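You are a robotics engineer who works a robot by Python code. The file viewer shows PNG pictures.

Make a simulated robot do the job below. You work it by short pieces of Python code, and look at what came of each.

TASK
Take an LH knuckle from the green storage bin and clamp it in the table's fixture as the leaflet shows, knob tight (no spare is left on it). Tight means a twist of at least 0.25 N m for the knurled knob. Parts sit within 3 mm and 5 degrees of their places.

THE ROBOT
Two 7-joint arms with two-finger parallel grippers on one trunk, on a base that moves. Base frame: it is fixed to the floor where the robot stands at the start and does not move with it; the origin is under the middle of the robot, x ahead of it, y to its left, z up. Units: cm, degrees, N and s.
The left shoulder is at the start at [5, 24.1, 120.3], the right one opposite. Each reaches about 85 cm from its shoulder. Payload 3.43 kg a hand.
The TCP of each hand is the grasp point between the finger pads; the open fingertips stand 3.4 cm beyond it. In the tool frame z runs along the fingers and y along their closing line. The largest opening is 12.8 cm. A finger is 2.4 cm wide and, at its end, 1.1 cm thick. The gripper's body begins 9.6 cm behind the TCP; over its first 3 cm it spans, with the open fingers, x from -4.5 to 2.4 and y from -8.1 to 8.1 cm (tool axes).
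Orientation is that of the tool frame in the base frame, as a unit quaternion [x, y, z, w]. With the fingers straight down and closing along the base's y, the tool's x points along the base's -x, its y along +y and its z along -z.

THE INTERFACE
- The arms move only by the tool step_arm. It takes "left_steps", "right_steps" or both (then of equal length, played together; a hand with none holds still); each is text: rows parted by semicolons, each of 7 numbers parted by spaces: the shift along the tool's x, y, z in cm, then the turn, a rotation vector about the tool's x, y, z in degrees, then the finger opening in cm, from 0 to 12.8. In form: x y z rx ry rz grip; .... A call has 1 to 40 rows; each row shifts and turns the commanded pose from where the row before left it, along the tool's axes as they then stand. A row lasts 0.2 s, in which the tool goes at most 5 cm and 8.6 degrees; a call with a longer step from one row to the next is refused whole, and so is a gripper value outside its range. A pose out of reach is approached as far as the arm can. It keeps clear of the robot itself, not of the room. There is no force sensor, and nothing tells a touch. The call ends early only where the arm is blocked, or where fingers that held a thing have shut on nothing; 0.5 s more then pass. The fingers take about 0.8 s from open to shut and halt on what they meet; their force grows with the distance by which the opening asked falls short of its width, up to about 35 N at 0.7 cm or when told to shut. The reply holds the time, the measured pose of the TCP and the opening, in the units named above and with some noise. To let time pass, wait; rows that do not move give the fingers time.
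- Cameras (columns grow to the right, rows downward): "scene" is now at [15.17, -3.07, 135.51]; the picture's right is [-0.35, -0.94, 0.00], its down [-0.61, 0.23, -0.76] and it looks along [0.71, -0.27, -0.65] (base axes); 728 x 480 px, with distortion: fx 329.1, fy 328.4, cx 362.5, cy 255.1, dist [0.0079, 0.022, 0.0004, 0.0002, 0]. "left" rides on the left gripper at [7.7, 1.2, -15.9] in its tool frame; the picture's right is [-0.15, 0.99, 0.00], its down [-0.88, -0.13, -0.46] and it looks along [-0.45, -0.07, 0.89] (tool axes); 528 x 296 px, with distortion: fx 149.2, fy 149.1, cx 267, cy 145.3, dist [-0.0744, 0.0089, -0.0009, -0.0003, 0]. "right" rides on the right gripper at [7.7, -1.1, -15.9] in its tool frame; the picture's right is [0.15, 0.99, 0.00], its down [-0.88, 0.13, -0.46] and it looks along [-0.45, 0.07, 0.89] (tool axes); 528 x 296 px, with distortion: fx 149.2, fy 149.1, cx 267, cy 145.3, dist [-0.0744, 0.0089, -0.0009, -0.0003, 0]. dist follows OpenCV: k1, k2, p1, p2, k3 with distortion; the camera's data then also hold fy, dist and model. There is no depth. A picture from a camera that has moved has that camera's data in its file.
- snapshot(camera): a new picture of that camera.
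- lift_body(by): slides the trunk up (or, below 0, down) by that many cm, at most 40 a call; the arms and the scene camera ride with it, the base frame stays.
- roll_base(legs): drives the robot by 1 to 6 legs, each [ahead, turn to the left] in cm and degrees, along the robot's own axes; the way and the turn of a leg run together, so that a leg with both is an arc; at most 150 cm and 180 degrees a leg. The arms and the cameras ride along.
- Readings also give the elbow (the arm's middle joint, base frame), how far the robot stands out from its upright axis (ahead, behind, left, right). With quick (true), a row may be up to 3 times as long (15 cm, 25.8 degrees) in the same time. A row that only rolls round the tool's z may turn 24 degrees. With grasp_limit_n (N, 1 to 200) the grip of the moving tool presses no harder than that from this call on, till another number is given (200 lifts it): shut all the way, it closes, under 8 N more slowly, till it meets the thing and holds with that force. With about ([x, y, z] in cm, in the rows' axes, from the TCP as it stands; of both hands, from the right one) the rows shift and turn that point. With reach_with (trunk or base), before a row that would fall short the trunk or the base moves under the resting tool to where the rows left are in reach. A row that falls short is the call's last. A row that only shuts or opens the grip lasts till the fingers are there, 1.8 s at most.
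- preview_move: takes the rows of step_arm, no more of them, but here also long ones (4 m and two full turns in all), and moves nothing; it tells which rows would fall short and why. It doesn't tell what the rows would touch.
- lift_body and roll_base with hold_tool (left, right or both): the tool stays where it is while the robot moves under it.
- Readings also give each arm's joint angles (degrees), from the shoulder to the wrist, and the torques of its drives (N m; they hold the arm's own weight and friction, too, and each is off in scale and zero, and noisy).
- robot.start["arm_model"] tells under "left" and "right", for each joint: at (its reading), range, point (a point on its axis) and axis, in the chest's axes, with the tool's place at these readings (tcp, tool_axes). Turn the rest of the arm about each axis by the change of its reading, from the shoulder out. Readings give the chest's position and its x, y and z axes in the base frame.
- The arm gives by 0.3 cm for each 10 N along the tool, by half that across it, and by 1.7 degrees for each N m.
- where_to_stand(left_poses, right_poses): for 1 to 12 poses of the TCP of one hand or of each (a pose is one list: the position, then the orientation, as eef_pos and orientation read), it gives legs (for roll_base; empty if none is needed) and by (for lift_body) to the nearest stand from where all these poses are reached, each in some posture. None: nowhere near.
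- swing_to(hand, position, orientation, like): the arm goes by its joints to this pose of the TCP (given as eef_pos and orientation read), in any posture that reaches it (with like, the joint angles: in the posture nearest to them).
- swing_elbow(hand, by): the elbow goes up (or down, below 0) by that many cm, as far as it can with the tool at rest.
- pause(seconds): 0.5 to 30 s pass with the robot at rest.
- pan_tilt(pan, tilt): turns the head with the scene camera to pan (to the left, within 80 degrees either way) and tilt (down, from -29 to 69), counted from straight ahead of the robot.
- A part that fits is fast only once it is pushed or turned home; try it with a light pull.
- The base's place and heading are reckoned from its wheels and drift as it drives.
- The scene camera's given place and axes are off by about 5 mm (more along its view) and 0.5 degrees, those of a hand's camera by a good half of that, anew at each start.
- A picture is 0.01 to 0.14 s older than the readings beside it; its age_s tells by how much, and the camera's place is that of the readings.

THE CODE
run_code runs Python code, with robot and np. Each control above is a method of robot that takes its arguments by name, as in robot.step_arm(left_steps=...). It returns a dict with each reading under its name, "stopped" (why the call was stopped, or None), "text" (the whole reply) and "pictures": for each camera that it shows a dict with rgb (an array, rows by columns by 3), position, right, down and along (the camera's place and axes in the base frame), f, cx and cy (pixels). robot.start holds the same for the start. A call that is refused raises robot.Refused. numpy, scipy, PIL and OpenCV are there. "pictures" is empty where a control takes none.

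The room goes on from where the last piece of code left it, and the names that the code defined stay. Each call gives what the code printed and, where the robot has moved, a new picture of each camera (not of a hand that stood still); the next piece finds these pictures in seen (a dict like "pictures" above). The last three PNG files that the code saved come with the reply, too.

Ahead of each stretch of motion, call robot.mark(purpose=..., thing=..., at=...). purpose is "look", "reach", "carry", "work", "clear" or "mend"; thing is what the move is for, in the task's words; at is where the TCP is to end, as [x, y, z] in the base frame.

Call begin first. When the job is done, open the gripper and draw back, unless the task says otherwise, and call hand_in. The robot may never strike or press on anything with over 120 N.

Request:
begin()

```text
The code runs in /workdir/runs/start0.
t: 0.0
left_eef_pos: [36.95, -4.2, 115.79]
left_orientation: [0.0, 1.0, 0.0, -0.001]
left_width: 12.8
left_joint angles: [116.4, 5.7, -84.8, 87.7, -63.8, 98.2, -94.9]
left_joint torques: [11.97, 2.05, 5.65, -2.42, 0.16, 0.02, -0.09]
left_elbow: [32.57, 25.17, 134.39]
right_eef_pos: [34.3, -37.54, 121.7]
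right_orientation: [0.001, 1.0, 0.0, 0.0]
right_width: 12.84
right_joint angles: [-6.2, 120.6, 33.2, 103.8, -53.0, 104.3, -150.6]
right_joint torques: [6.75, 8.75, 5.29, -3.03, 0.05, 0.02, 0.04]
right_elbow: [8.65, -50.16, 136.83]
trunk travel left (down, up): [-37.5, 2.6]
robot x, y, heading: [-0.09, 0.06, -0.0]
stands out: [41.5, 28.0, 30.5, 57.5]
chest position: [-0.08, 0.03, 120.37]
chest axes: [[1.0, 0.0, 0.0], [0.0, 1.0, 0.0], [0.0, 0.0, 1.0]]
head pan, tilt: [-20.6, 40.7]
at 0 s; pictures: scene, right, left
```

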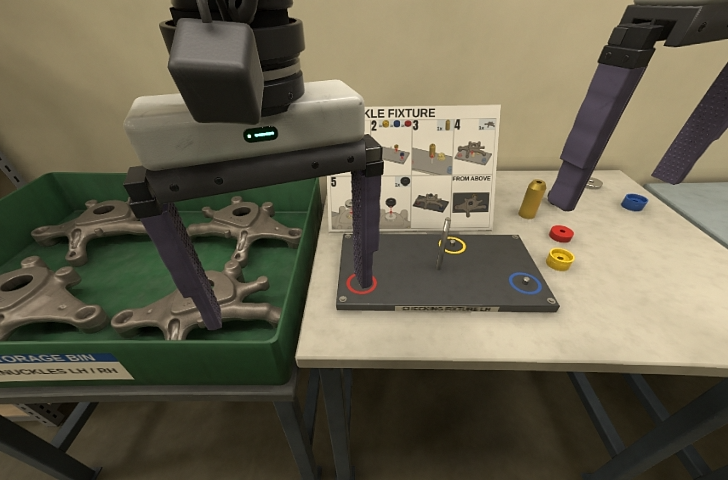

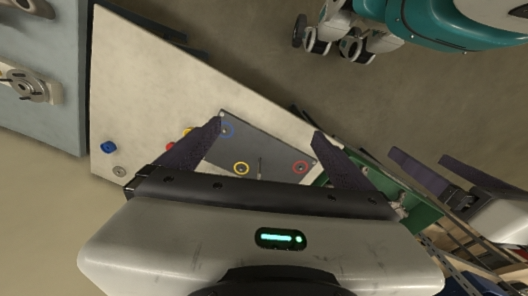

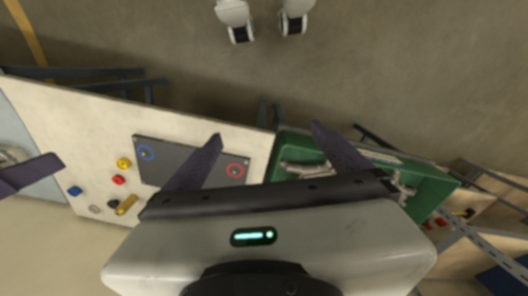

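```python
from PIL import Image
import cv2, json
s=robot.start
print(s.keys())
for k,v in s.items():
    if k not in('pictures',): print(k, v)
for c,p in s['pictures'].items():
    print(c,{k:(v if k!='rgb' else v.shape) for k,v in p.items()})
def crop(p,x0,y0,x1,y1,sc,name):
    im=p['rgb'] if isinstance(p,dict) else p
    Image.fromarray(np.asarray(im)[y0:y1,x0:x1]).resize((int((x1-x0)*sc),int((y1-y0)*sc)),Image.LANCZOS).save(name)
crop(s['pictures']['scene'],320,95,510,240,6,'a.png')
crop(s['pictures']['scene'],320,160,680,330,4,'b.png')
crop(s['pictures']['scene'],0,160,330,400,4,'c.png')
```

```text
dict_keys(['stopped', 'text', 't', 'left_eef_pos', 'left_orientation', 'left_width', 'left_joint angles', 'left_joint torques', 'left_elbow', 'right_eef_pos', 'right_orientation', 'right_width', 'right_joint angles', 'right_joint torques', 'right_elbow', 'trunk travel left (down, up)', 'robot x, y, heading', 'stands out', 'chest position', 'chest axes', 'head pan, tilt', 'pictures', 'arm_model'])
stopped None
text t: 0.0
left_eef_pos: [36.95, -4.2, 115.79]
left_orientation: [0.0, 1.0, 0.0, -0.001]
left_width: 12.8
left_joint angles: [116.4, 5.7, -84.8, 87.7, -63.8, 98.2, -94.9]
left_joint torques: [11.97, 2.05, 5.65, -2.42, 0.16, 0.02, -0.09]
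left_elbow: [32.57, 25.17, 134.39]
right_eef_pos: [34.3, -37.54, 121.7]
right_orientation: [0.001, 1.0, 0.0, 0.0]
right_width: 12.84
right_joint angles: [-6.2, 120.6, 33.2, 103.8, -53.0, 104.3, -150.6]
right_joint torques: [6.75, 8.75, 5.29, -3.03, 0.05, 0.02, 0.04]
right_elbow: [8.65, -50.16, 136.83]
trunk travel left (down, up): [-37.5, 2.6]
robot x, y, heading: [-0.09, 0.06, -0.0]
stands out: [41.5, 28.0, 30.5, 57.5]
chest position: [-0.08, 0.03, 120.37]
chest axes: [[1.0, 0.0, 0.0], [0.0, 1.0, 0.0], [0.0, 0.0, 1.0]]
head pan, tilt: [-20.6, 40.7]
t 0.0
left_eef_pos [36.95, -4.2, 115.79]
left_orientation [0.0, 1.0, 0.0, -0.001]
left_width 12.8
left_joint angles [116.4, 5.7, -84.8, 87.7, -63.8, 98.2, -94.9]
left_joint torques [11.97, 2.05, 5.65, -2.42, 0.16, 0.02, -0.09]
left_elbow [32.57, 25.17, 134.39]
right_eef_pos [34.3, -37.54, 121.7]
right_orientation [0.001, 1.0, 0.0, 0.0]
right_width 12.84
right_joint angles [-6.2, 120.6, 33.2, 103.8, -53.0, 104.3, -150.6]
right_joint torques [6.75, 8.75, 5.29, -3.03, 0.05, 0.02, 0.04]
right_elbow [8.65, -50.16, 136.83]
trunk travel left (down, up) [-37.5, 2.6]
robot x, y, heading [-0.09, 0.06, -0.0]
stands out [41.5, 28.0, 30.5, 57.5]
chest position [-0.08, 0.03, 120.37]
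chest axes [[1.0, 0.0, 0.0], [0.0, 1.0, 0.0], [0.0, 0.0, 1.0]]
head pan, tilt [-20.6, 40.7]
arm_model {'left': {'at': [116.4, 5.67, -84.83, 87.65, -63.79, 98.18, -94.88], 'range': [[-66.0, 170.0], [-23.0, 147.0], [-147.0, 147.0], [2.0, 144.0], [-164.0, 164.0], [-115.0, 115.0], [-172.0, 172.0]], 'point': [[5.0, 17.67, 0.0], [5.0, 24.11, 0.0], [13.29, 25.03, 4.12], [32.73, 25.2, 13.97], [35.32, 16.01, 16.21], [37.04, -4.11, 19.11], [37.04, -4.11, 13.61]], 'axis': [[0.0, -1.0, 0.0], [-0.4447, 0.0, 0.8957], [-0.8913, -0.0988, -0.4425], [0.4508, -0.0896, -0.8881], [-0.0845, 0.9862, -0.1425], [0.9963, 0.0854, -0.0002], [0.0002, 0.0002, 1.0]], 'slides': [False, False, False, False, False, False, False], 'tcp': [37.04, -4.12, -4.49], 'tool_axes': [[-1.0, -0.0002, 0.0002], [-0.0002, 1.0, -0.0002], [-0.0002, -0.0002, -1.0]]}, 'right': {'at': [-6.18, 120.59, 33.23, 103.8, -53.03, 104.31, -150.56], 'range': [[-66.0, 170.0], [-23.0, 147.0], [-147.0, 147.0], [2.0, 144.0], [-164.0, 164.0], [-115.0, 115.0], [-172.0, 172.0]], 'point': [[5.0, -17.68, 0.0], [5.0, -24.12, 0.0], [5.51, -32.12, 4.71], [8.46, -50.24, 16.44], [17.09, -47.21, 19.98], [34.31, -37.5, 25.02], [34.31, -37.49, 19.52]], 'axis': [[0.0, -1.0, 0.0], [-0.9942, 0.0, 0.1077], [0.0548, -0.8608, 0.5059], [-0.4673, 0.4257, 0.7749], [0.8439, 0.4762, 0.2473], [-0.4917, 0.8708, 0.0013], [-0.0005, 0.0012, -1.0]], 'slides': [False, False, False, False, False, False, False], 'tcp': [34.3, -37.47, 1.42], 'tool_axes': [[-1.0, -0.0002, 0.0005], [-0.0002, 1.0, 0.0012], [-0.0005, 0.0012, -1.0]]}}
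scene {'position': array([ 15.17,  -3.07, 135.51]), 'right': array([-0.3518, -0.9361,  0.    ]), 'down': array([-0.6104,  0.2294, -0.7581]), 'along': array([ 0.7097, -0.2667, -0.6521]), 'f': 329.1, 'cx': 362.5, 'cy': 255.1, 'fy': 328.4, 'dist': array([0.0079, 0.022 , 0.0004, 0.0002, 0.    ]), 'model': 'radial', 'age_s': 0.123, 'rgb': (480, 728, 3)}
right {'position': array([ 26.64, -38.65, 137.65]), 'right': array([-1.460e-01,  9.893e-01, -2.000e-04]), 'down': array([0.8821, 0.1303, 0.4525]), 'along': array([ 0.4478,  0.0658, -0.8918]), 'f': 149.2, 'cx': 267.0, 'cy': 145.3, 'fy': 149.1, 'dist': array([-0.0744,  0.0089, -0.0009, -0.0003,  0.    ]), 'model': 'radial', 'age_s': 0.11, 'rgb': (296, 528, 3)}
left {'position': array([ 29.15,  -2.88, 131.71]), 'right': array([ 1.468e-01,  9.892e-01, -8.000e-04]), 'down': array([ 0.8806, -0.1303,  0.4555]), 'along': array([ 0.4504, -0.0676, -0.8903]), 'f': 149.2, 'cx': 267.0, 'cy': 145.3, 'fy': 149.1, 'dist': array([-0.0744,  0.0089, -0.0009, -0.0003,  0.    ]), 'model': 'radial', 'age_s': 0.095, 'rgb': (296, 528, 3)}
at 0 s; pictures: a.png, b.png, c.png
```

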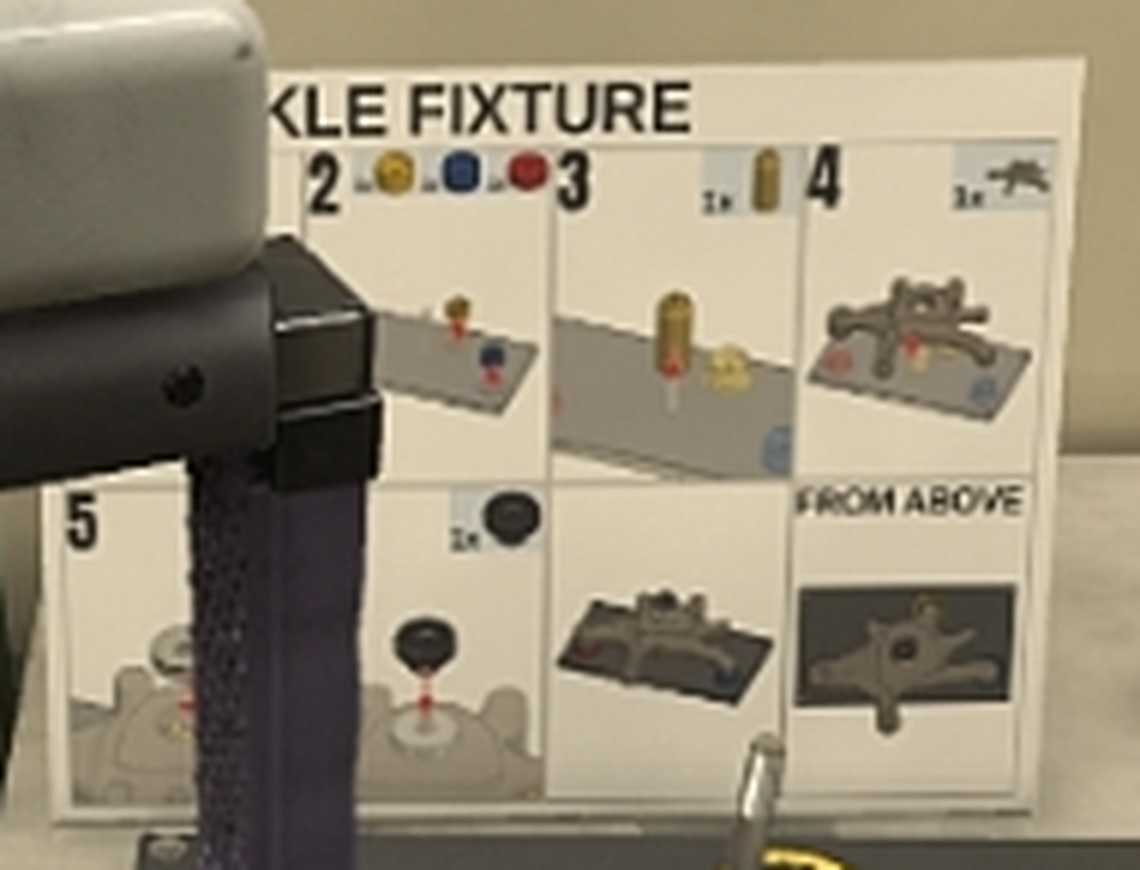

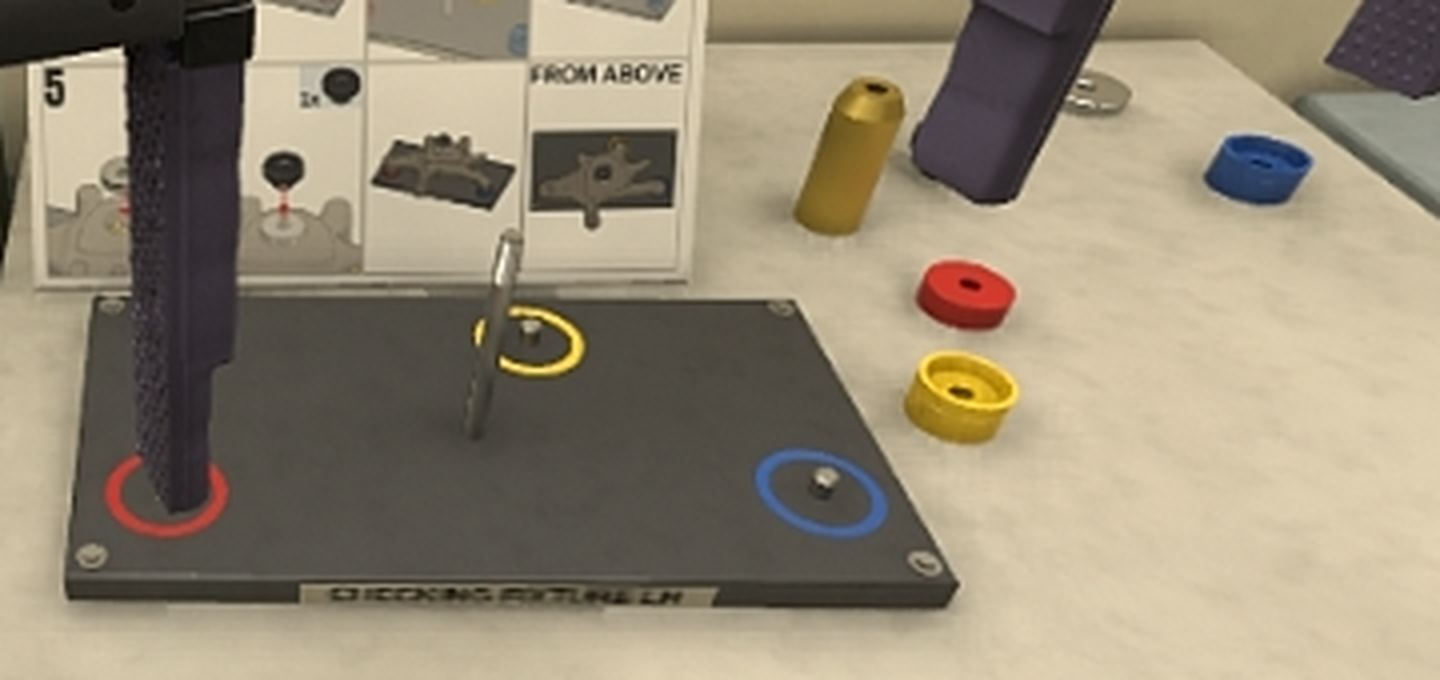

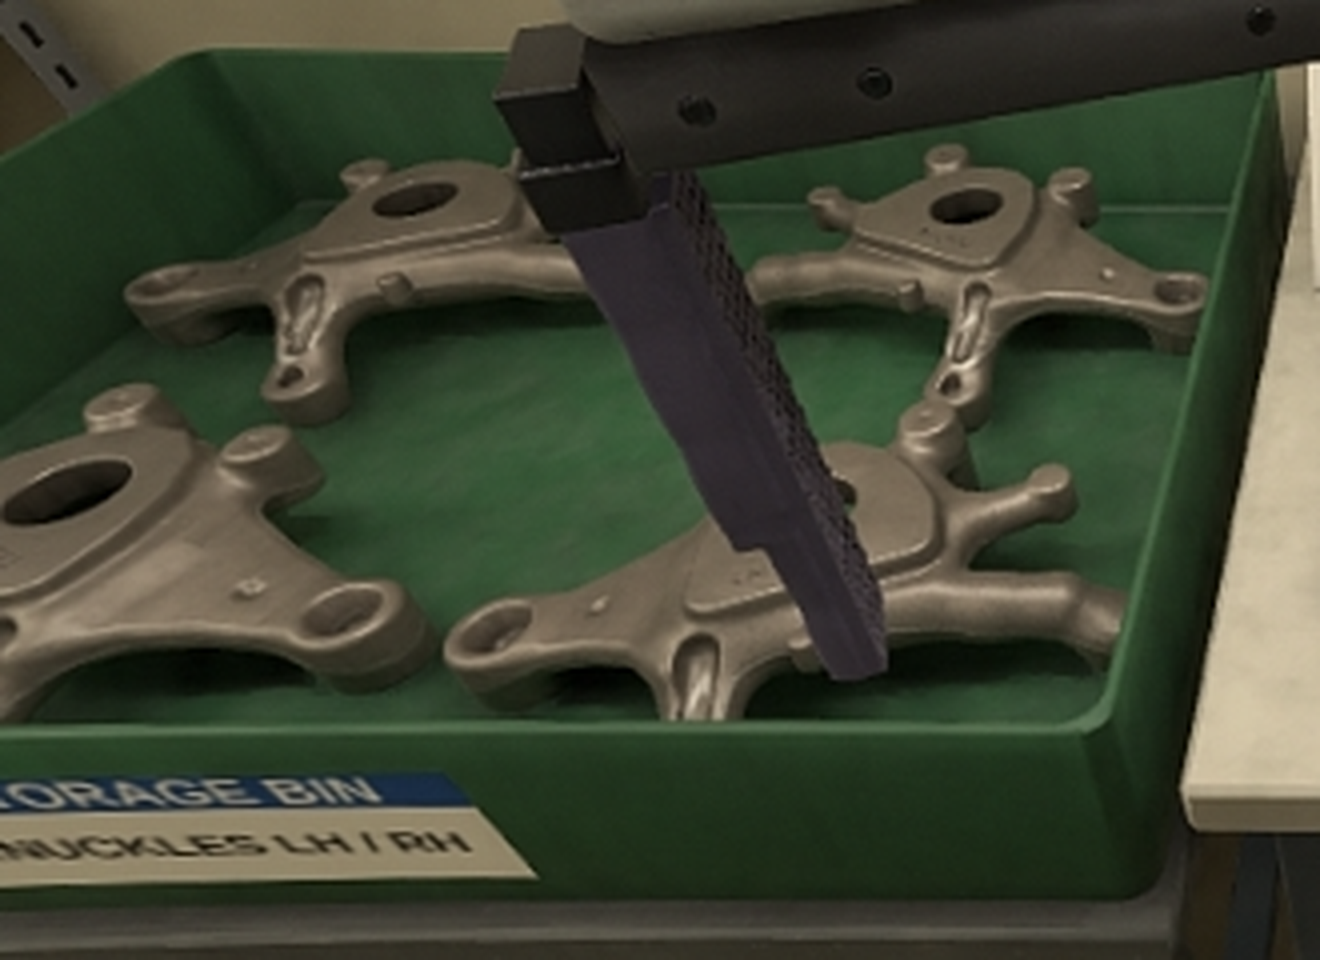

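```python
from scipy.spatial.transform import Rotation as Rot, Slerp
from scipy.optimize import least_squares
np.set_printoptions(precision=3,suppress=True,linewidth=150)
def Kof(p): return np.array([[p['f'],0,p['cx']],[0,p.get('fy',p['f']),p['cy']],[0,0,1.]])
def Rof(p): return np.array([p['right'],p['down'],p['along']],float).T
def ray(p,u,v):
    n=cv2.undistortPointsIter(np.array([[[u,v]]],float),Kof(p),np.array(p['dist'],float),None,None,(cv2.TERM_CRITERIA_COUNT|cv2.TERM_CRITERIA_EPS,100,1e-9))[0,0]
    d=Rof(p)@np.array([n[0],n[1],1]); return np.array(p['position'],float),d/np.linalg.norm(d)
def onz(p,u,v,z):
    o,d=ray(p,u,v); return o+d*(z-o[2])/d[2]
def proj(p,X):
    X=np.atleast_2d(np.array(X,float)); c=(X-np.array(p['position']))@Rof(p)
    x=c[:,0]/c[:,2];y=c[:,1]/c[:,2];k1,k2,p1,p2,k3=p['dist'];r2=x*x+y*y;f=1+k1*r2+k2*r2**2+k3*r2**3
    xd=x*f+2*p1*x*y+p2*(r2+2*x*x);yd=y*f+p1*(r2+2*y*y)+2*p2*x*y
    return np.c_[p['f']*xd+p['cx'],p.get('fy',p['f'])*yd+p['cy']]
def tri(*obs):
    A=np.zeros((3,3));b=np.zeros(3);rs=[]
    for p,u,v in obs:
        o,d=ray(p,u,v);M=np.eye(3)-np.outer(d,d);A+=M;b+=M@o;rs.append((o,M))
    X=np.linalg.solve(A,b);return X,[round(float(np.linalg.norm(M@(X-o))),2) for o,M in rs]
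S0,R0,L0=[s['pictures'][k] for k in('scene','right','left')]
crop(R0,80,80,340,210,5,'a.png')
crop(L0,50,110,310,240,5,'b.png')
crop(L0,260,100,480,240,5,'c.png')
```

```text
at 0 s; pictures: a.png, b.png, c.png
```

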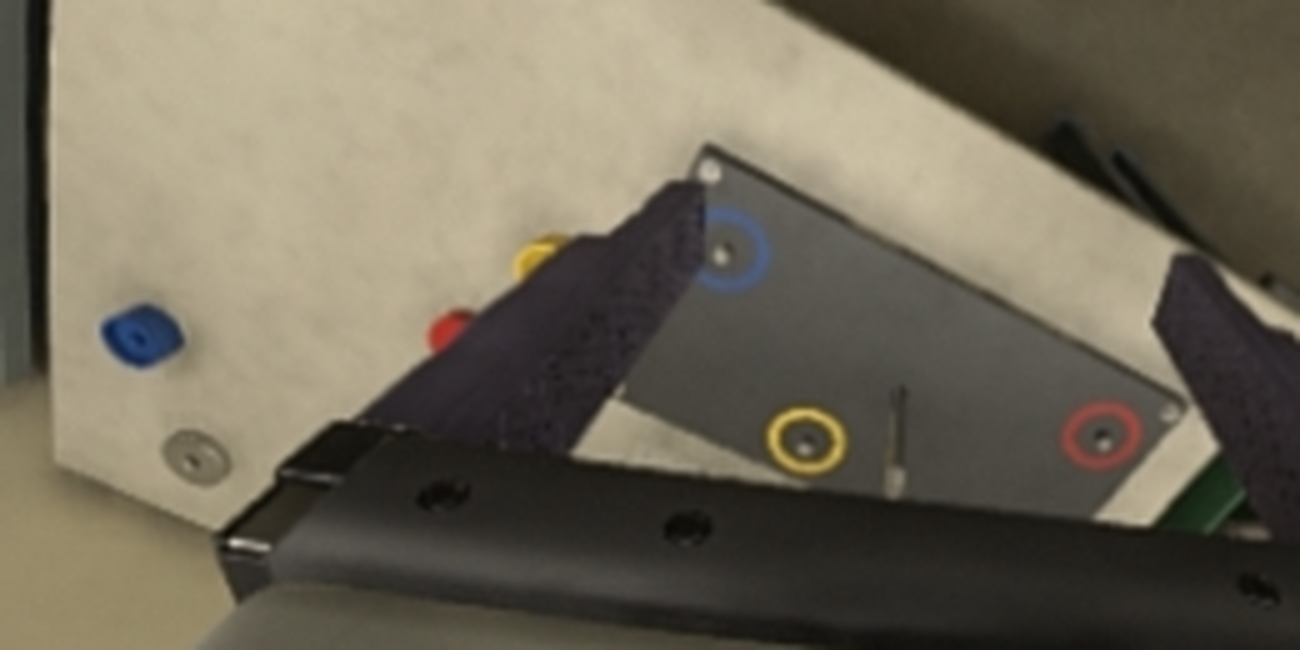

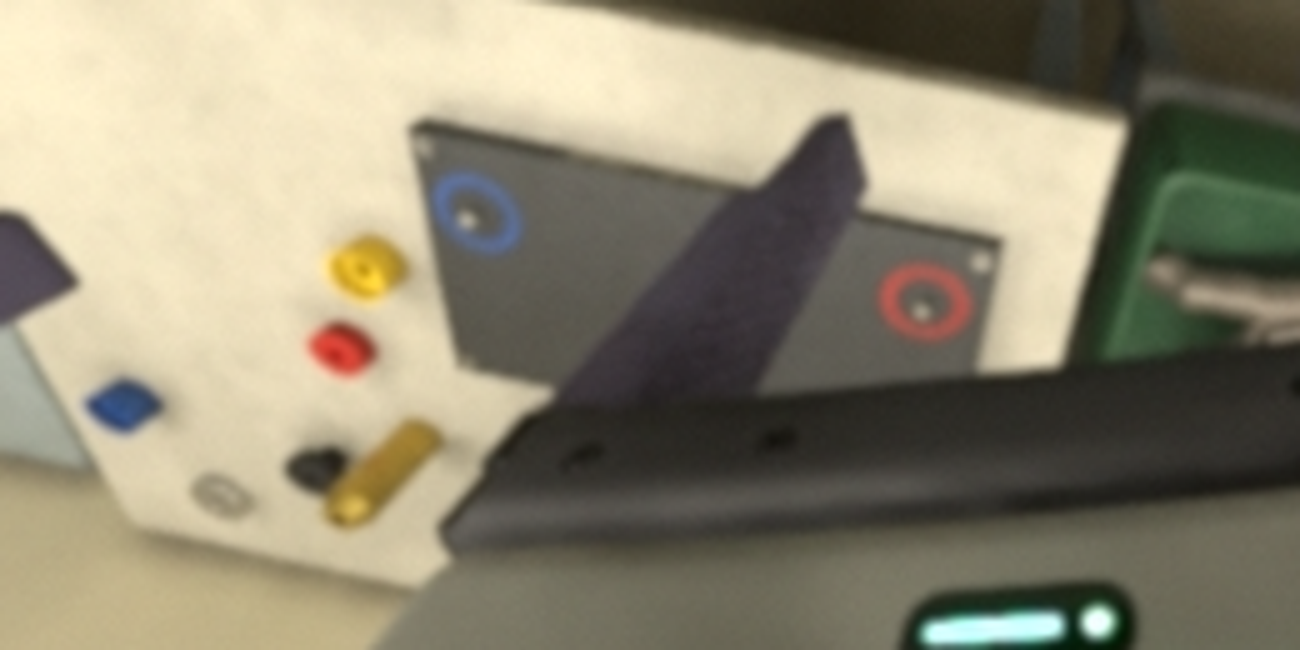

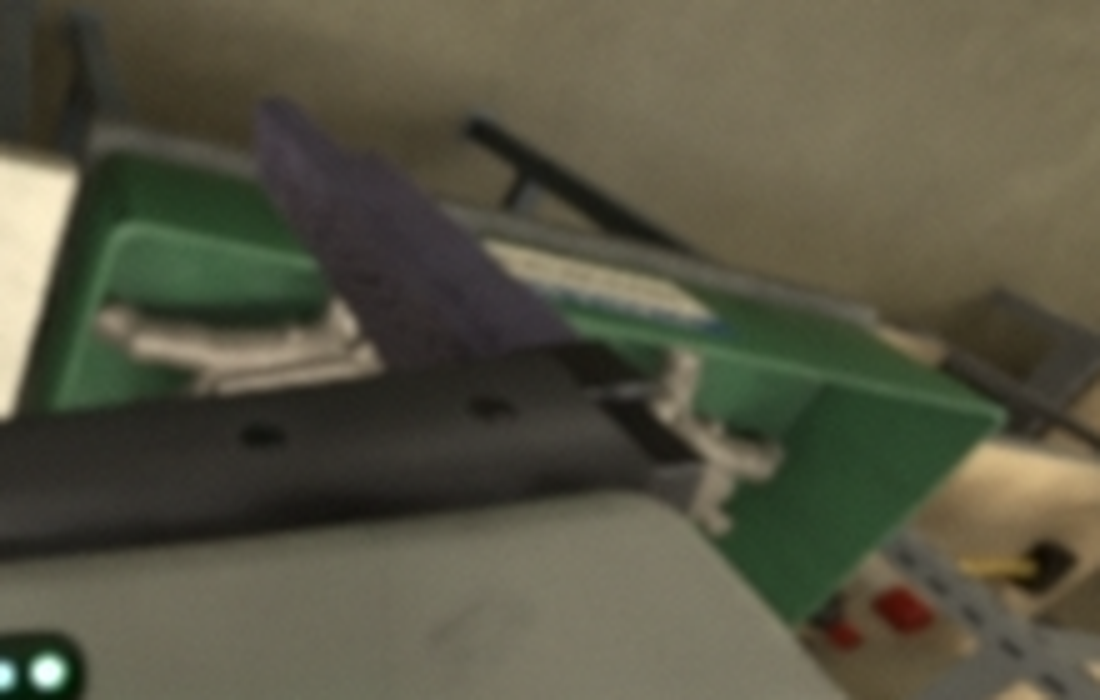

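```python
def C(p,x0,y0,sc): return lambda X,Y:(p,x0+X/sc-.5,y0+Y/sc-.5)
a=C(S0,320,160,4);b=C(R0,80,80,5);c=C(L0,50,110,5)
print('blue ring',tri(a(820,493),b(727,250),c(477,212)))
print('yel ring',tri(a(529,342),b(806,440)))
print('red ring',tri(a(167,493),b(1102,434),c(926,301)))
print('screw FR',tri(a(924,562),b(709,171),c(424,149)))
print('screw FL',tri(a(91,555),b(1170,411),c(981,262)))
print('stud base',tri(a(472,435),b(900,392)))
print('blue pin top',tri(a(826,476),b(721,256),c(466,219)))
print('blue cup top',tri(a(1265,154),b(135,340),c(118,409)))
print('washer',tri(a(1090,90),b(196,457),c(223,496)))
print('red top',tri(a(969,285),c(337,353)))
print('yel top',tri(a(966,378),c(360,272)))
print('sleeve top',tri(a(876,88),c(345,511)))
print('table corner',tri((S0,296,358.5),c(1128,122)))
print('table corner BR',tri(a(1205,40),b(55,462),c(135,525)))
```

```text
blue ring (array([ 48.143, -51.048,  86.721]), [0.16, 0.08, 0.13])
yel ring (array([ 64.409, -44.201,  86.449]), [0.12, 0.12])
red ring (array([ 60.319, -19.788,  86.408]), [0.07, 0.19, 0.12])
screw FR (array([ 42.625, -52.48 ,  86.653]), [0.19, 0.28, 0.22])
screw FL (array([ 57.287, -14.801,  86.66 ]), [0.19, 0.32, 0.17])
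stud base (array([ 58.628, -36.985,  86.332]), [0.12, 0.12])
blue pin top (array([ 48.235, -51.194,  87.729]), [0.22, 0.09, 0.18])
blue cup top (array([  63.16 , -101.224,   87.074]), [0.64, 0.2, 0.57])
washer (array([  76.685, -101.756,   85.362]), [0.46, 0.14, 0.38])
red top (array([ 58.933, -71.278,  87.212]), [0.24, 0.24])
yel top (array([ 51.178, -62.522,  88.352]), [0.45, 0.45])
sleeve top (array([ 68.669, -69.249,  95.764]), [0.5, 0.5])
table corner (array([49.443, -3.243, 83.69 ]), [0.16, 0.16])
table corner BR (array([  80.873, -119.028,   84.67 ]), [0.29, 0.09, 0.23])
at 0 s; pictures: none, as the robot has not moved
```

```python
def gam(im,g=0.6): return (255*(np.asarray(im)/255.)**g).astype(np.uint8)
crop(gam(R0['rgb']),0,0,528,296,3,'a.png')
crop(gam(L0['rgb']),0,0,528,296,3,'b.png')
crop(gam(S0['rgb']),0,0,728,480,2,'c.png')
```

```text
at 0 s; pictures: a.png, b.png, c.png
```

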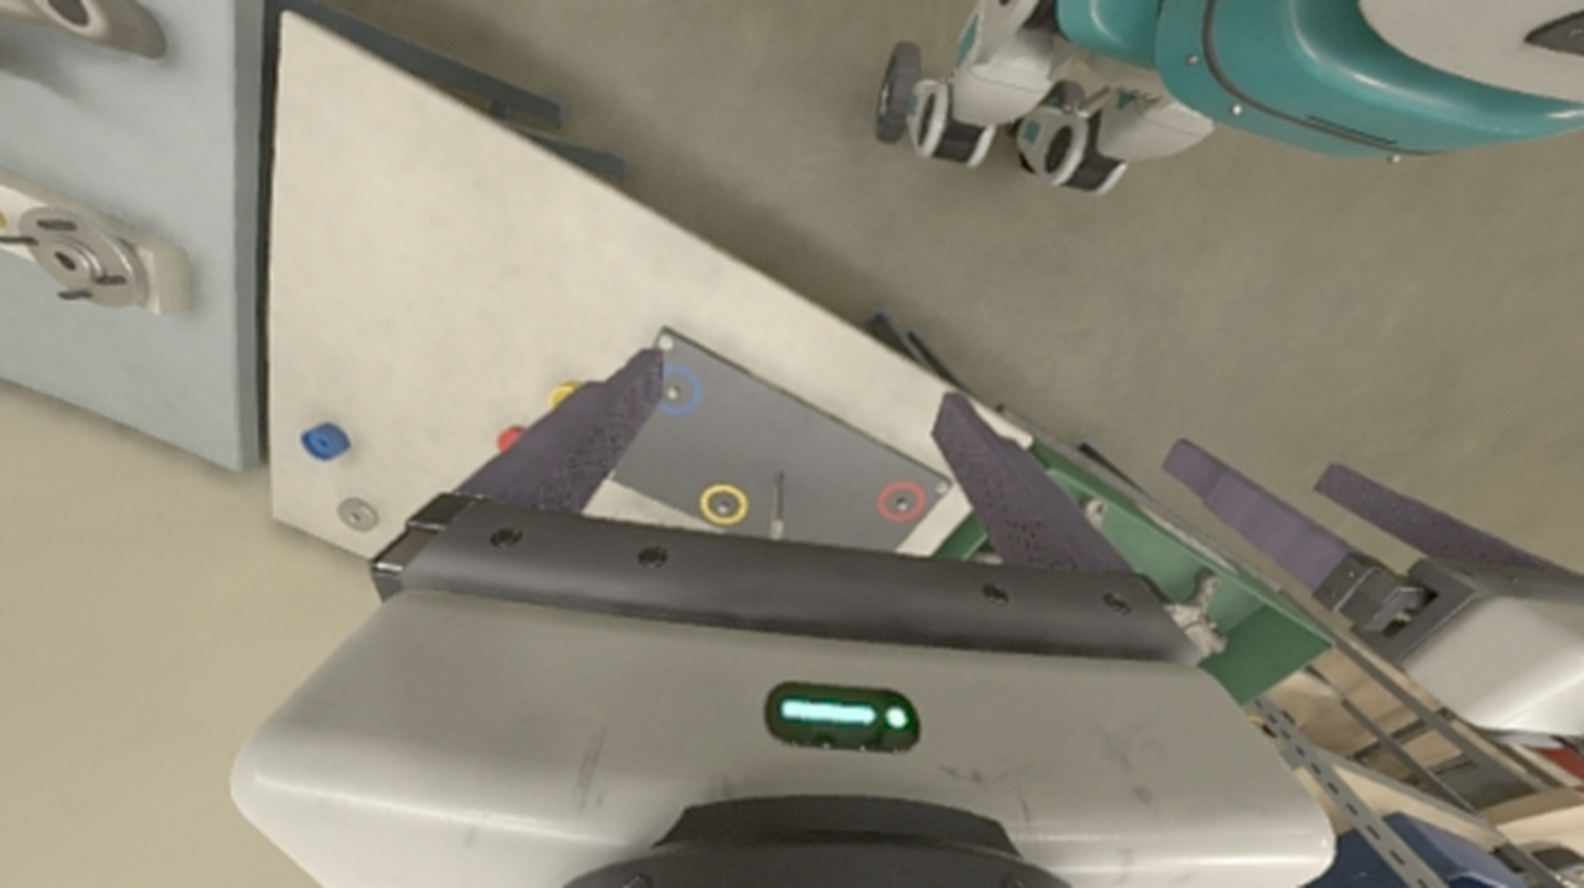

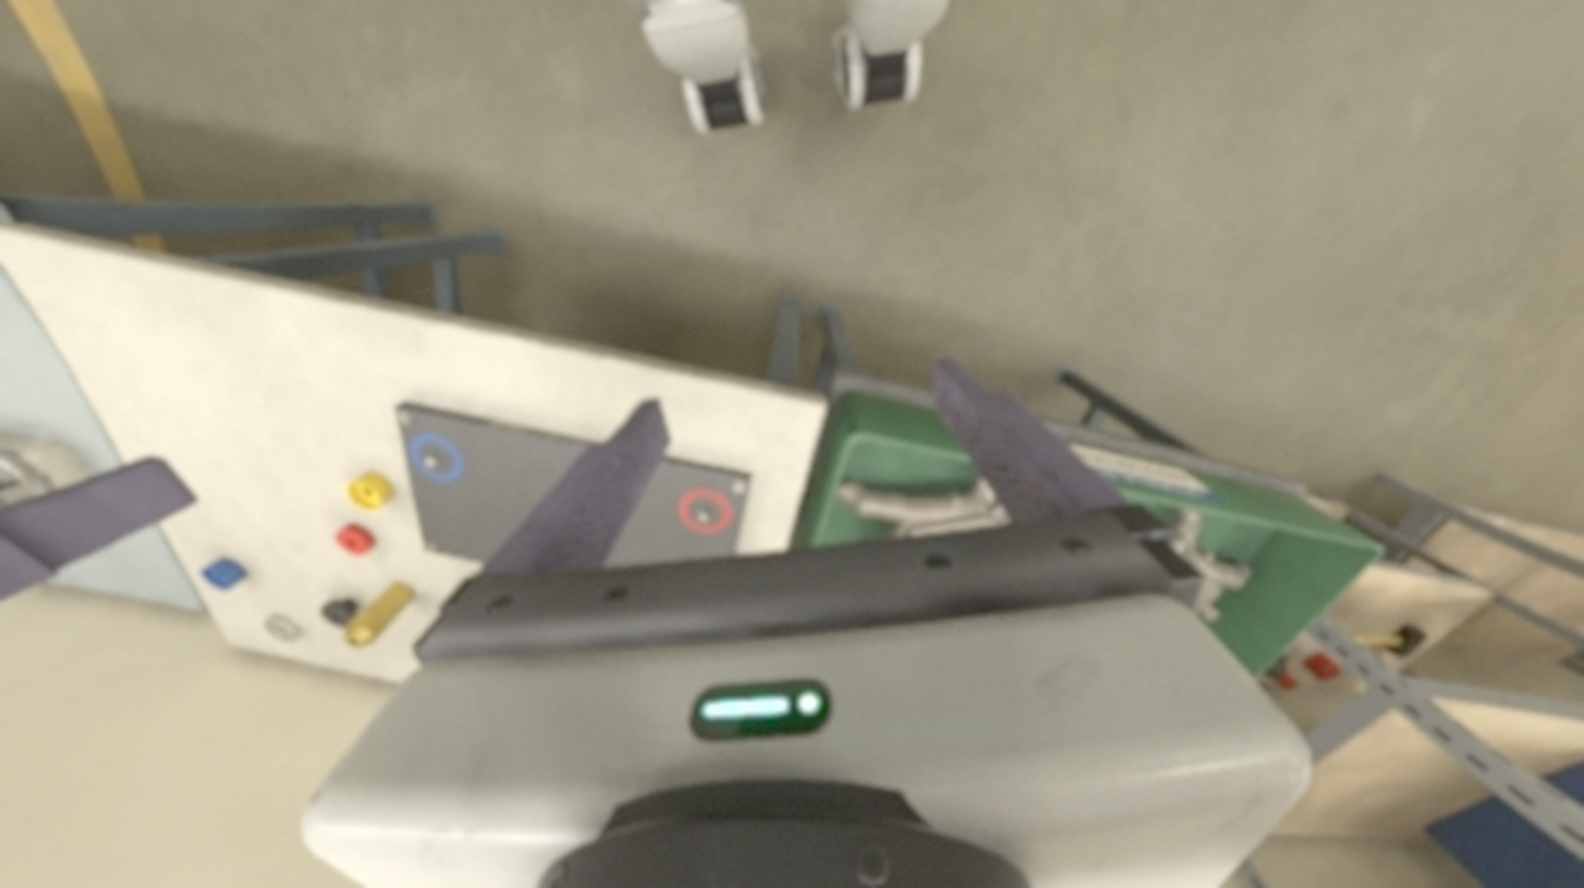

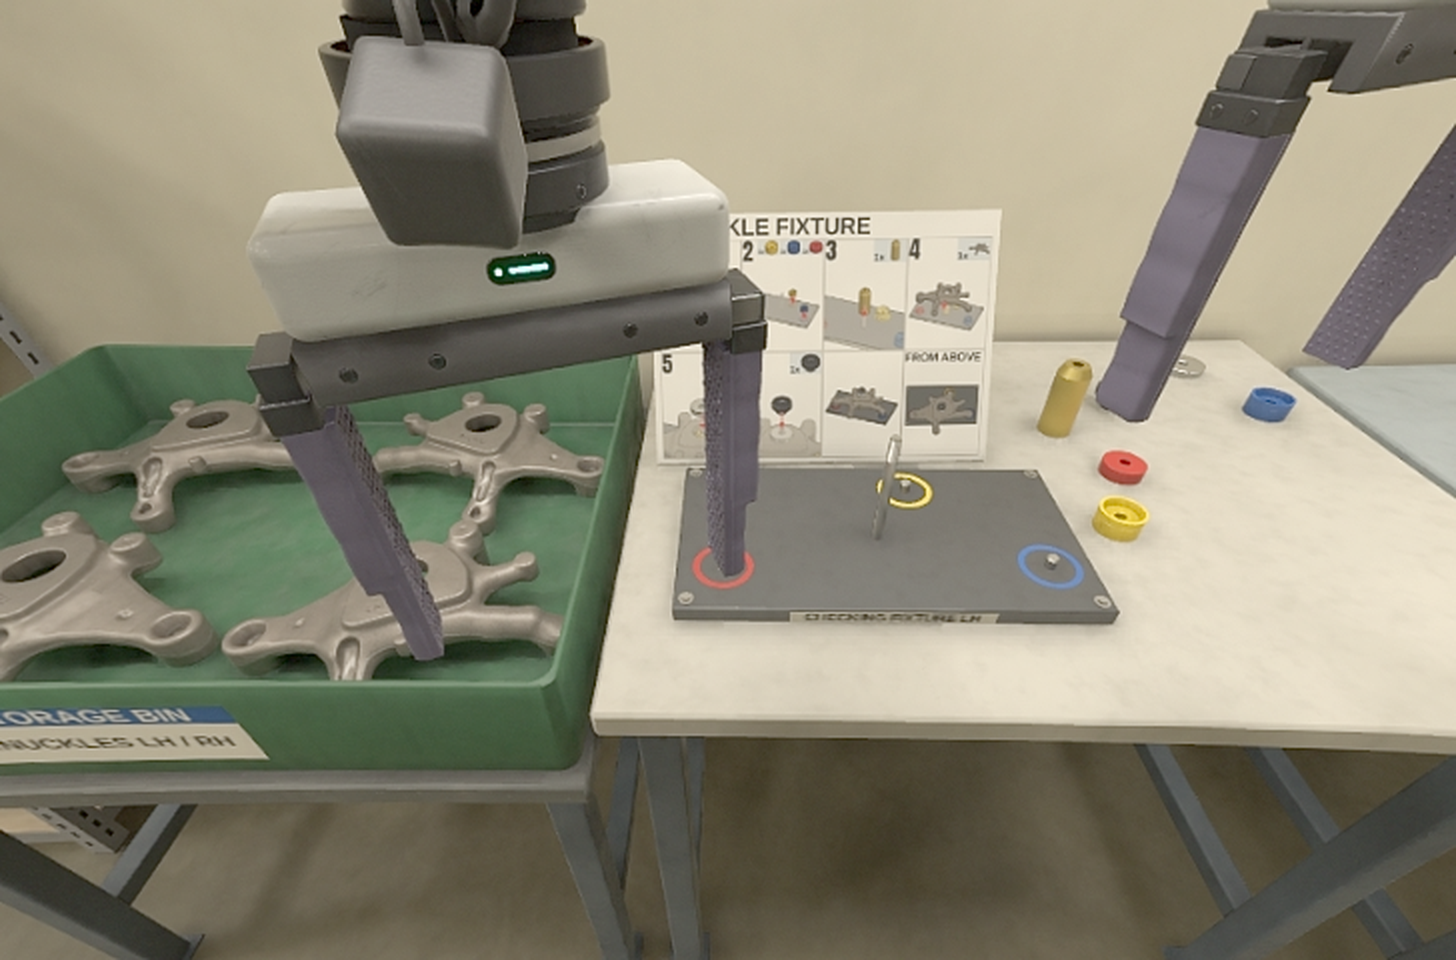

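```python
b=C(R0,0,0,3);c=C(L0,0,0,3);a=C(S0,0,0,2)
th=np.radians(-21.3);F=np.array([np.cos(th),np.sin(th),0]);Lf=np.array([-np.sin(th),np.cos(th),0]);Z=np.array([0,0,1.])
def fl(X): X=np.array(X);return np.array([X@F,X@Lf,X[2]])
def W(f,l,z): return f*F+l*Lf+z*Z
print('kneeR',tri(b(955,160),c(727,125)));print('kneeL',tri(b(1090,187),c(885,100)))
print('wheel',onz(R0,*b(895,95)[1:],10))
print('leg L',fl(onz(L0,*c(790,300)[1:],0)),'leg R',fl(onz(L0,*c(500,242)[1:],0)),fl(onz(R0,*b(622,165)[1:],0)))
for n,(p,u,v) in dict(FL=a(592,716),Fm=a(1400,729),FR=b(283,10),BR=a(1241,341),FL2=c(826,402)).items(): print(n,fl(onz(p,u,v,84.8)))
print('bin corner',tri(a(548,681),c(848,436)), fl(tri(a(548,681),c(848,436))[0]))
X,e=tri(a(548,625),c(848,492));print('knuckle end',fl(X),e)
print('knob',fl(onz(L0,*c(340,610)[1:],86.5)))
for z in (78,82,86): print(z,fl(onz(S0,*a(410,568)[1:],z)),fl(onz(S0,*a(248,632)[1:],z)))
print('leaflet',fl(onz(S0,*a(657,463)[1:],84.8)),fl(onz(S0,*a(985,461)[1:],84.8)))
AM=s['arm_model']
def fk(h,q,full=False):
    m=AM[h];R=np.eye(3);t=np.zeros(3);pts=[]
    for i in range(7):
        p=np.array(m['point'][i]);ax=np.array(m['axis'][i]);ax=ax/np.linalg.norm(ax)
        pts.append(R@p+t)
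        Ri=Rot.from_rotvec(ax*np.radians(q[i]-m['at'][i])).as_matrix()
        t=R@(p-Ri@p)+t;R=R@Ri
    P=R@np.array(m['tcp'])+t;T=R@np.array(m['tool_axes']).T
    return (P,T,np.array(pts)) if full else (P,T)
P,T,pts=fk('right',[0,0,0,2,0,0,0],True);print(P,T,pts)
```

```text
kneeR (array([ 13.823, -13.085,  46.398]), [0.39, 0.39])
kneeL (array([14.005, 12.326, 47.995]), [0.7, 0.7])
wheel [ -2.957 -20.76   10.   ]
leg L [51.48   9.425  0.   ] leg R [ 52.755 -73.834   0.   ] [ 51.812 -75.387   0.   ]
FL [46.808 14.647 84.8  ]
Fm [ 47.079 -53.034  84.8  ]
FR [ 46.557 -80.929  84.8  ]
BR [118.611 -81.373  84.8  ]
FL2 [46.626 14.799 84.8  ]
bin corner (array([52.513, -0.824, 86.624]), [0.37, 0.37]) [49.226 18.307 86.624]
knuckle end [60.456 21.921 80.504] [0.29, 0.29]
knob [ 97.506 -52.008  86.5  ]
78 [71.049 41.716 78.   ] [61.176 55.537 78.   ]
82 [67.168 38.999 82.   ] [57.982 51.858 82.   ]
86 [63.287 36.282 86.   ] [54.787 48.18  86.   ]
leaflet [83.66  12.404 84.8  ] [ 84.604 -30.014  84.8  ]
[  6.859 -24.122 -84.632] [[-0.999  0.     0.035]
 [ 0.     1.     0.   ]
 [-0.035  0.    -0.999]] [[  5.    -17.68    0.   ]
 [  5.    -24.12    0.   ]
 [  4.999 -24.127  -9.298]
 [  6.993 -24.125 -30.992]
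 [  5.325 -24.125 -40.657]
 [  6.042 -24.119 -61.046]
 [  6.23  -24.121 -66.542]]
at 0 s; pictures: none, as the robot has not moved
```

```python
last=dict(s)
def upd(r):
    global last
    last={**last,**{k:v for k,v in r.items()}}
    if r.get('stopped'): print('STOPPED:',r['stopped'])
    return r
def pose(h,r=None):
    r=r or last
    return np.array(r[h+'_eef_pos'],float),Rot.from_quat(r[h+'_orientation'])
def down(yaw,tilt=0,roll=0):
    # yaw: heading (deg) in which the tool's -x points; tilt>0: fingers point forward
    return Rot.from_euler('z',yaw,degrees=True)*Rot.from_euler('y',-tilt,degrees=True)*Rot.from_euler('x',roll,degrees=True)*Rot.from_quat([0,1,0,0])
def rows_from(P0,R0_,seq):
    out=[];P,R=P0,R0_
    for Pn,Rn,g in seq:
        d=R.inv().apply(Pn-P);w=(R.inv()*Rn).as_rotvec(degrees=True)
        out.append(' '.join('%.4f'%x for x in [*d,*w,g]));P,R=Pn,Rn
    return '; '.join(out)
def path(P0,R0_,g0,wps,v=3.5,w=7.0,blend=True,ease=True):
    # wps: list of (P,R,g); smooth path through/near them
    Ps=[np.array(P0,float)]+[np.array(x[0],float) for x in wps];Rs=[R0_]+[x[1] for x in wps];gs=[g0]+[x[2] for x in wps]
    T=[0]
    for i in range(len(wps)):
        T.append(T[-1]+max(np.linalg.norm(Ps[i+1]-Ps[i])/v,np.degrees((Rs[i].inv()*Rs[i+1]).magnitude())/w,1e-3))
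    T=np.array(T);sl=Slerp(T,Rot.concatenate(Rs));Ps=np.array(Ps)
    n=int(np.ceil(T[-1]+(1.0 if ease and T[-1]>1 else 0)));n=max(n,1)
    wt=np.ones(n)
    if ease and n>=3: wt[0]=wt[-1]=.5
    ts=np.cumsum(wt)/wt.sum()*T[-1]
    lin=lambda t:np.array([np.interp(t,T,Ps[:,k]) for k in range(3)])
    seq=[]
    for t in ts:
        t=min(t,T[-1]);hw=min(0.8,t,T[-1]-t) if blend else 0
        P=np.mean([lin(t+e*hw) for e in np.linspace(-1,1,9)],0)
        seq.append((P,sl(t),float(np.clip(np.interp(t,T,gs),0,12.8))))
    return seq
grip={'left':12.8,'right':12.8}
def go(h,wps,v=3.5,w=7.0,preview=False,start=None,**kw):
    P,R=start or pose(h)
    seq=path(P,R,grip[h],wps,v,w)
    rows=rows_from(P,R,seq)
    if preview:
        r=robot.preview_move(**{h+'_steps':rows});print(len(seq),r['text']);return r
    r=upd(robot.step_arm(**{h+'_steps':rows},**kw));grip[h]=seq[-1][2]
    P,R=pose(h);print(h,len(seq),'rows; at',P,'err',P-seq[-1][0],'rot err',(R*seq[-1][1].inv()).as_rotvec(degrees=True),'w',r[h+'_width'],'q',r[h+'_joint angles'],'chest',r['chest position'])
    return r
tgt=np.array([30,34,116.])
go('left',[(tgt,down(0),12.8)],preview=True)
```

```text
13 every row is in reach
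at 0 s; pictures: scene
```

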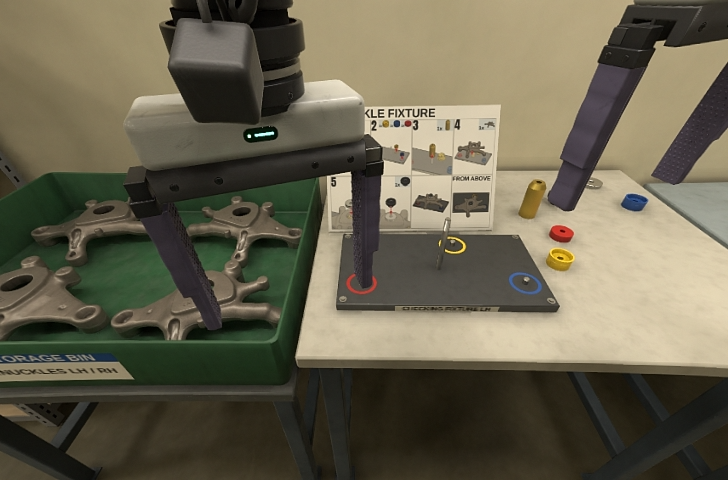

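```python
tgt=np.array([32,30,116.])
robot.mark(purpose='look',thing='leaflet',at=tgt.tolist())
r=go('left',[(tgt,down(0),12.8)])
def snap(cam,n=6):
    ps=[]
    for i in range(n):
        r=robot.snapshot(camera=cam);ps.append(r['pictures'][cam])
    p=dict(ps[-1]);p['rgb']=np.mean([q['rgb'] for q in ps],0).round().astype(np.uint8)
    for k in('position','right','down','along'): p[k]=np.mean([q[k] for q in ps],0)
    p['sd']=np.std([q['position'] for q in ps],0)
    return p
r=robot.snapshot(camera='scene');print(r.keys(),r['text'])
S1=snap('scene');L1=snap('left');R1=snap('right');print(S1['position'],S1['sd'],R1['sd'])
crop(S1,315,95,510,240,7,'a.png')
crop(S1,0,160,330,400,4,'b.png')
```

```text
left 11 rows; at [ 31.96  30.05 116.02] err [-0.04  0.05  0.02] rot err [-0.115  0.115  0.115] w 12.8 q [115.2, 68.9, -78.1, 120.8, -62.0, 114.4, -120.9] chest [-0.08, 0.02, 120.39]
dict_keys(['stopped', 'text', 'taken', 'pictures']) taken
[ 15.17  -3.08 135.53] [0. 0. 0.] [0. 0. 0.]
at 3 s; pictures: scene, left, a.png, b.png
```

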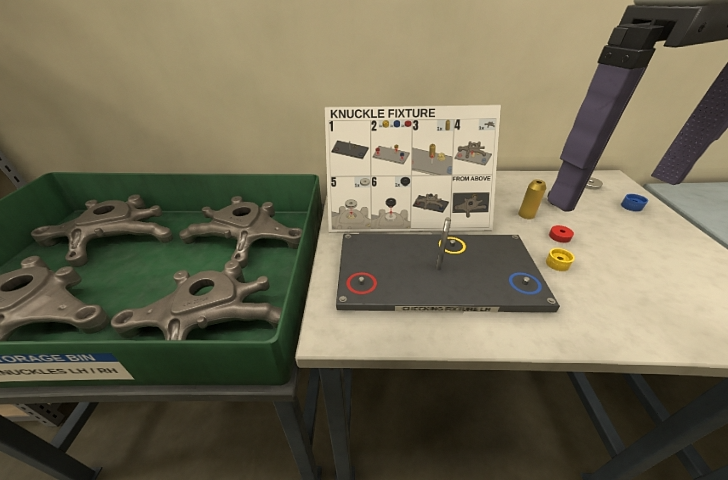

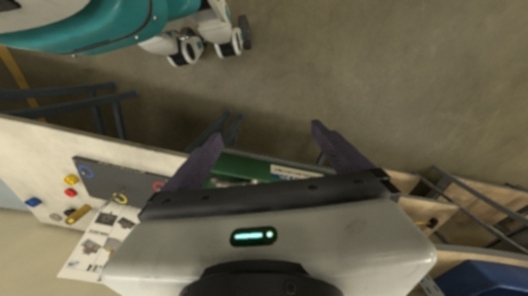

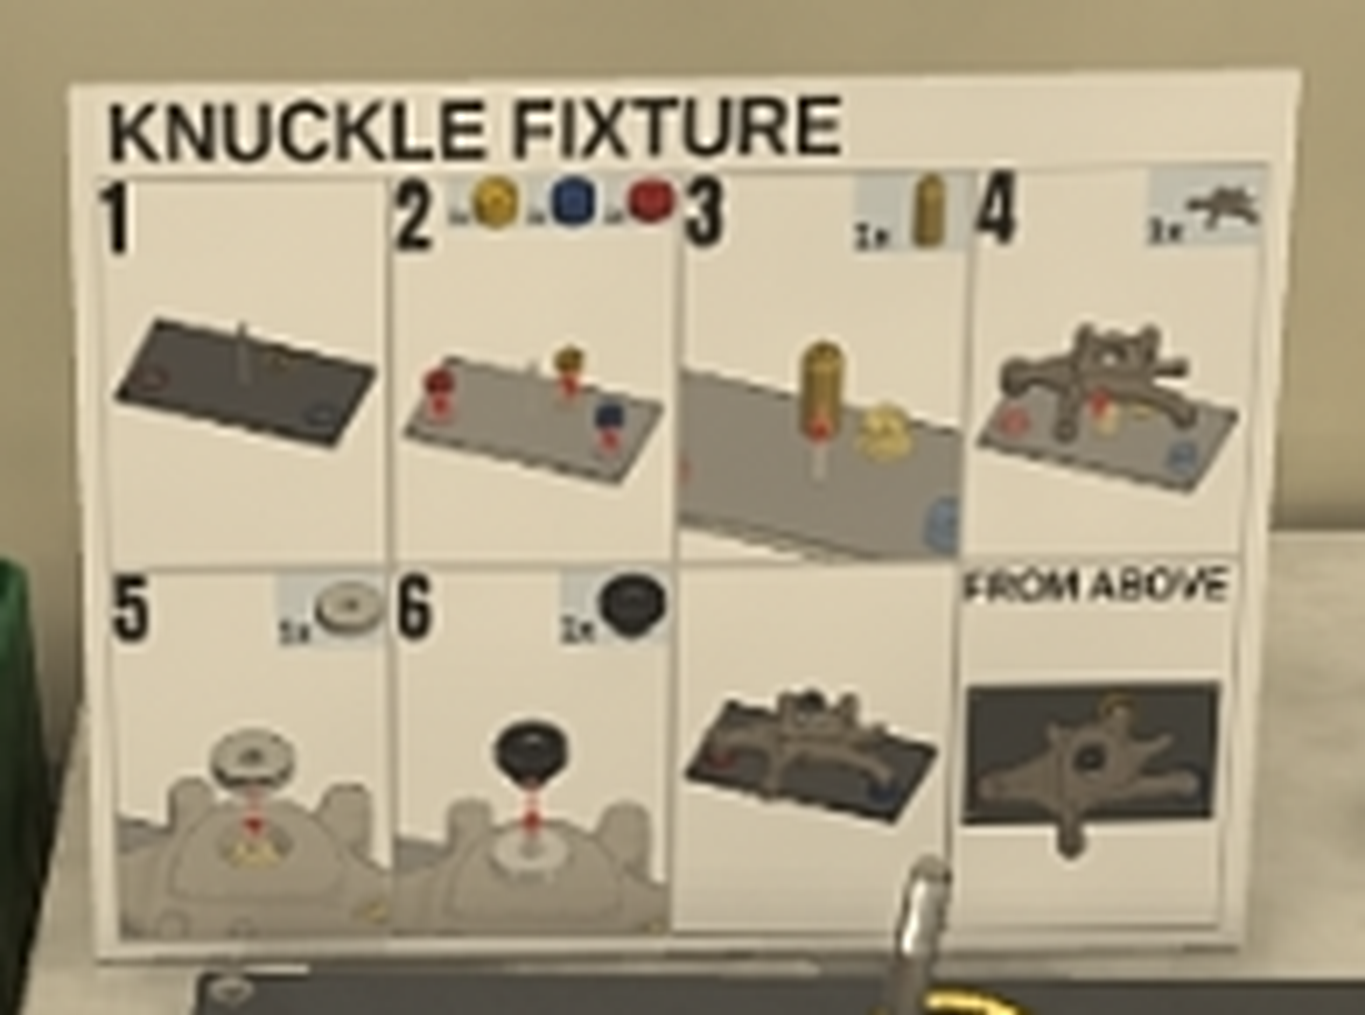

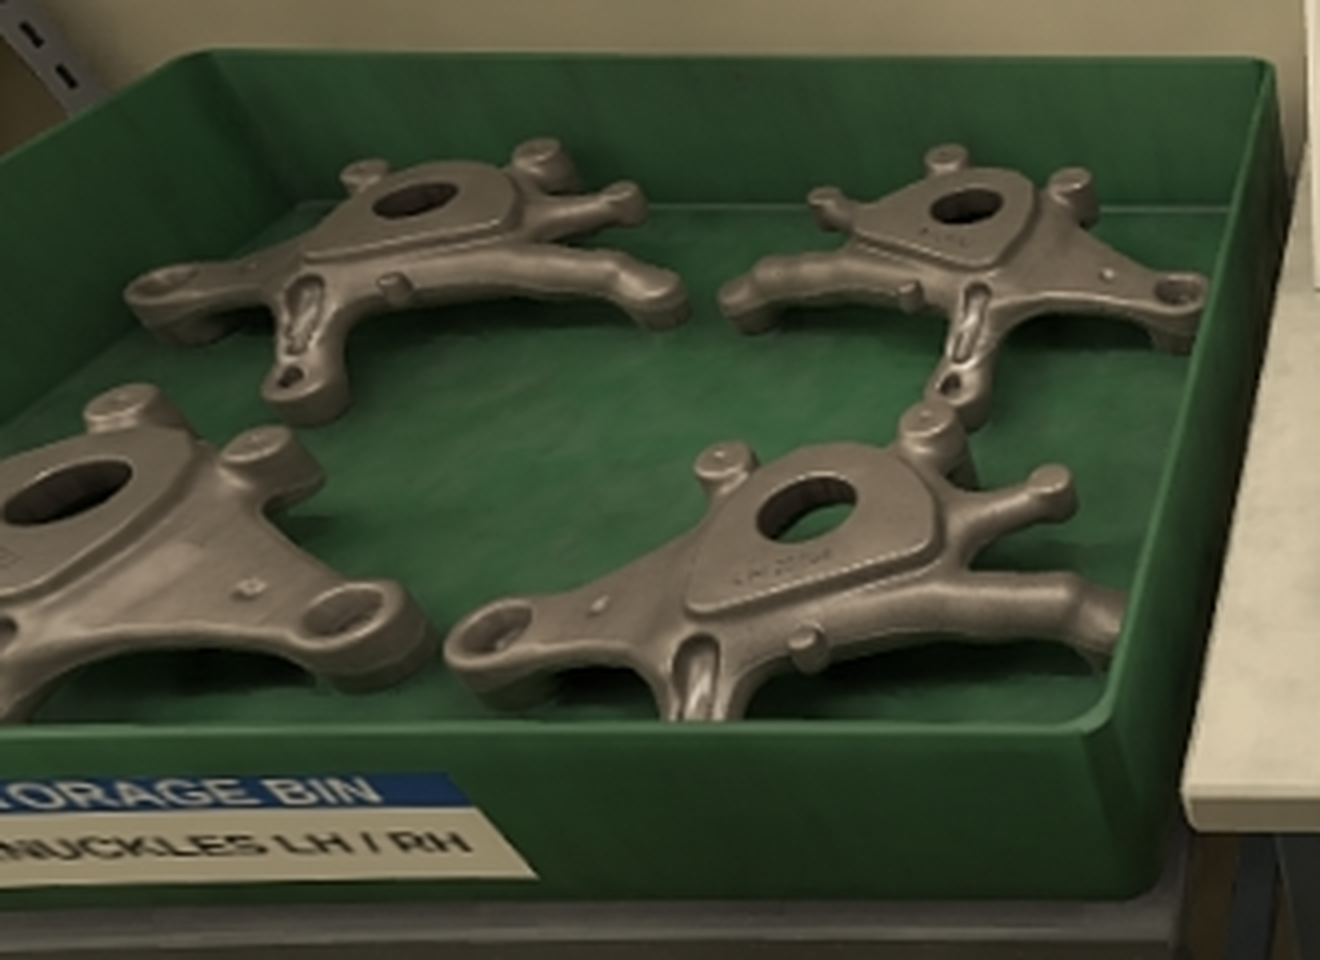

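```python
p1=robot.snapshot(camera='right')['pictures']['right'];p2=robot.snapshot(camera='right')['pictures']['right']
print(np.abs(p1['rgb'].astype(float)-p2['rgb']).mean())
crop(gam(R1['rgb']),280,0,528,80,6,'a.png')
crop(gam(L1['rgb']),0,0,260,80,6,'b.png')
crop(S1,500,160,660,280,8,'c.png')
```

```text
1.7208550880425881
at 3 s; pictures: a.png, b.png, c.png
```

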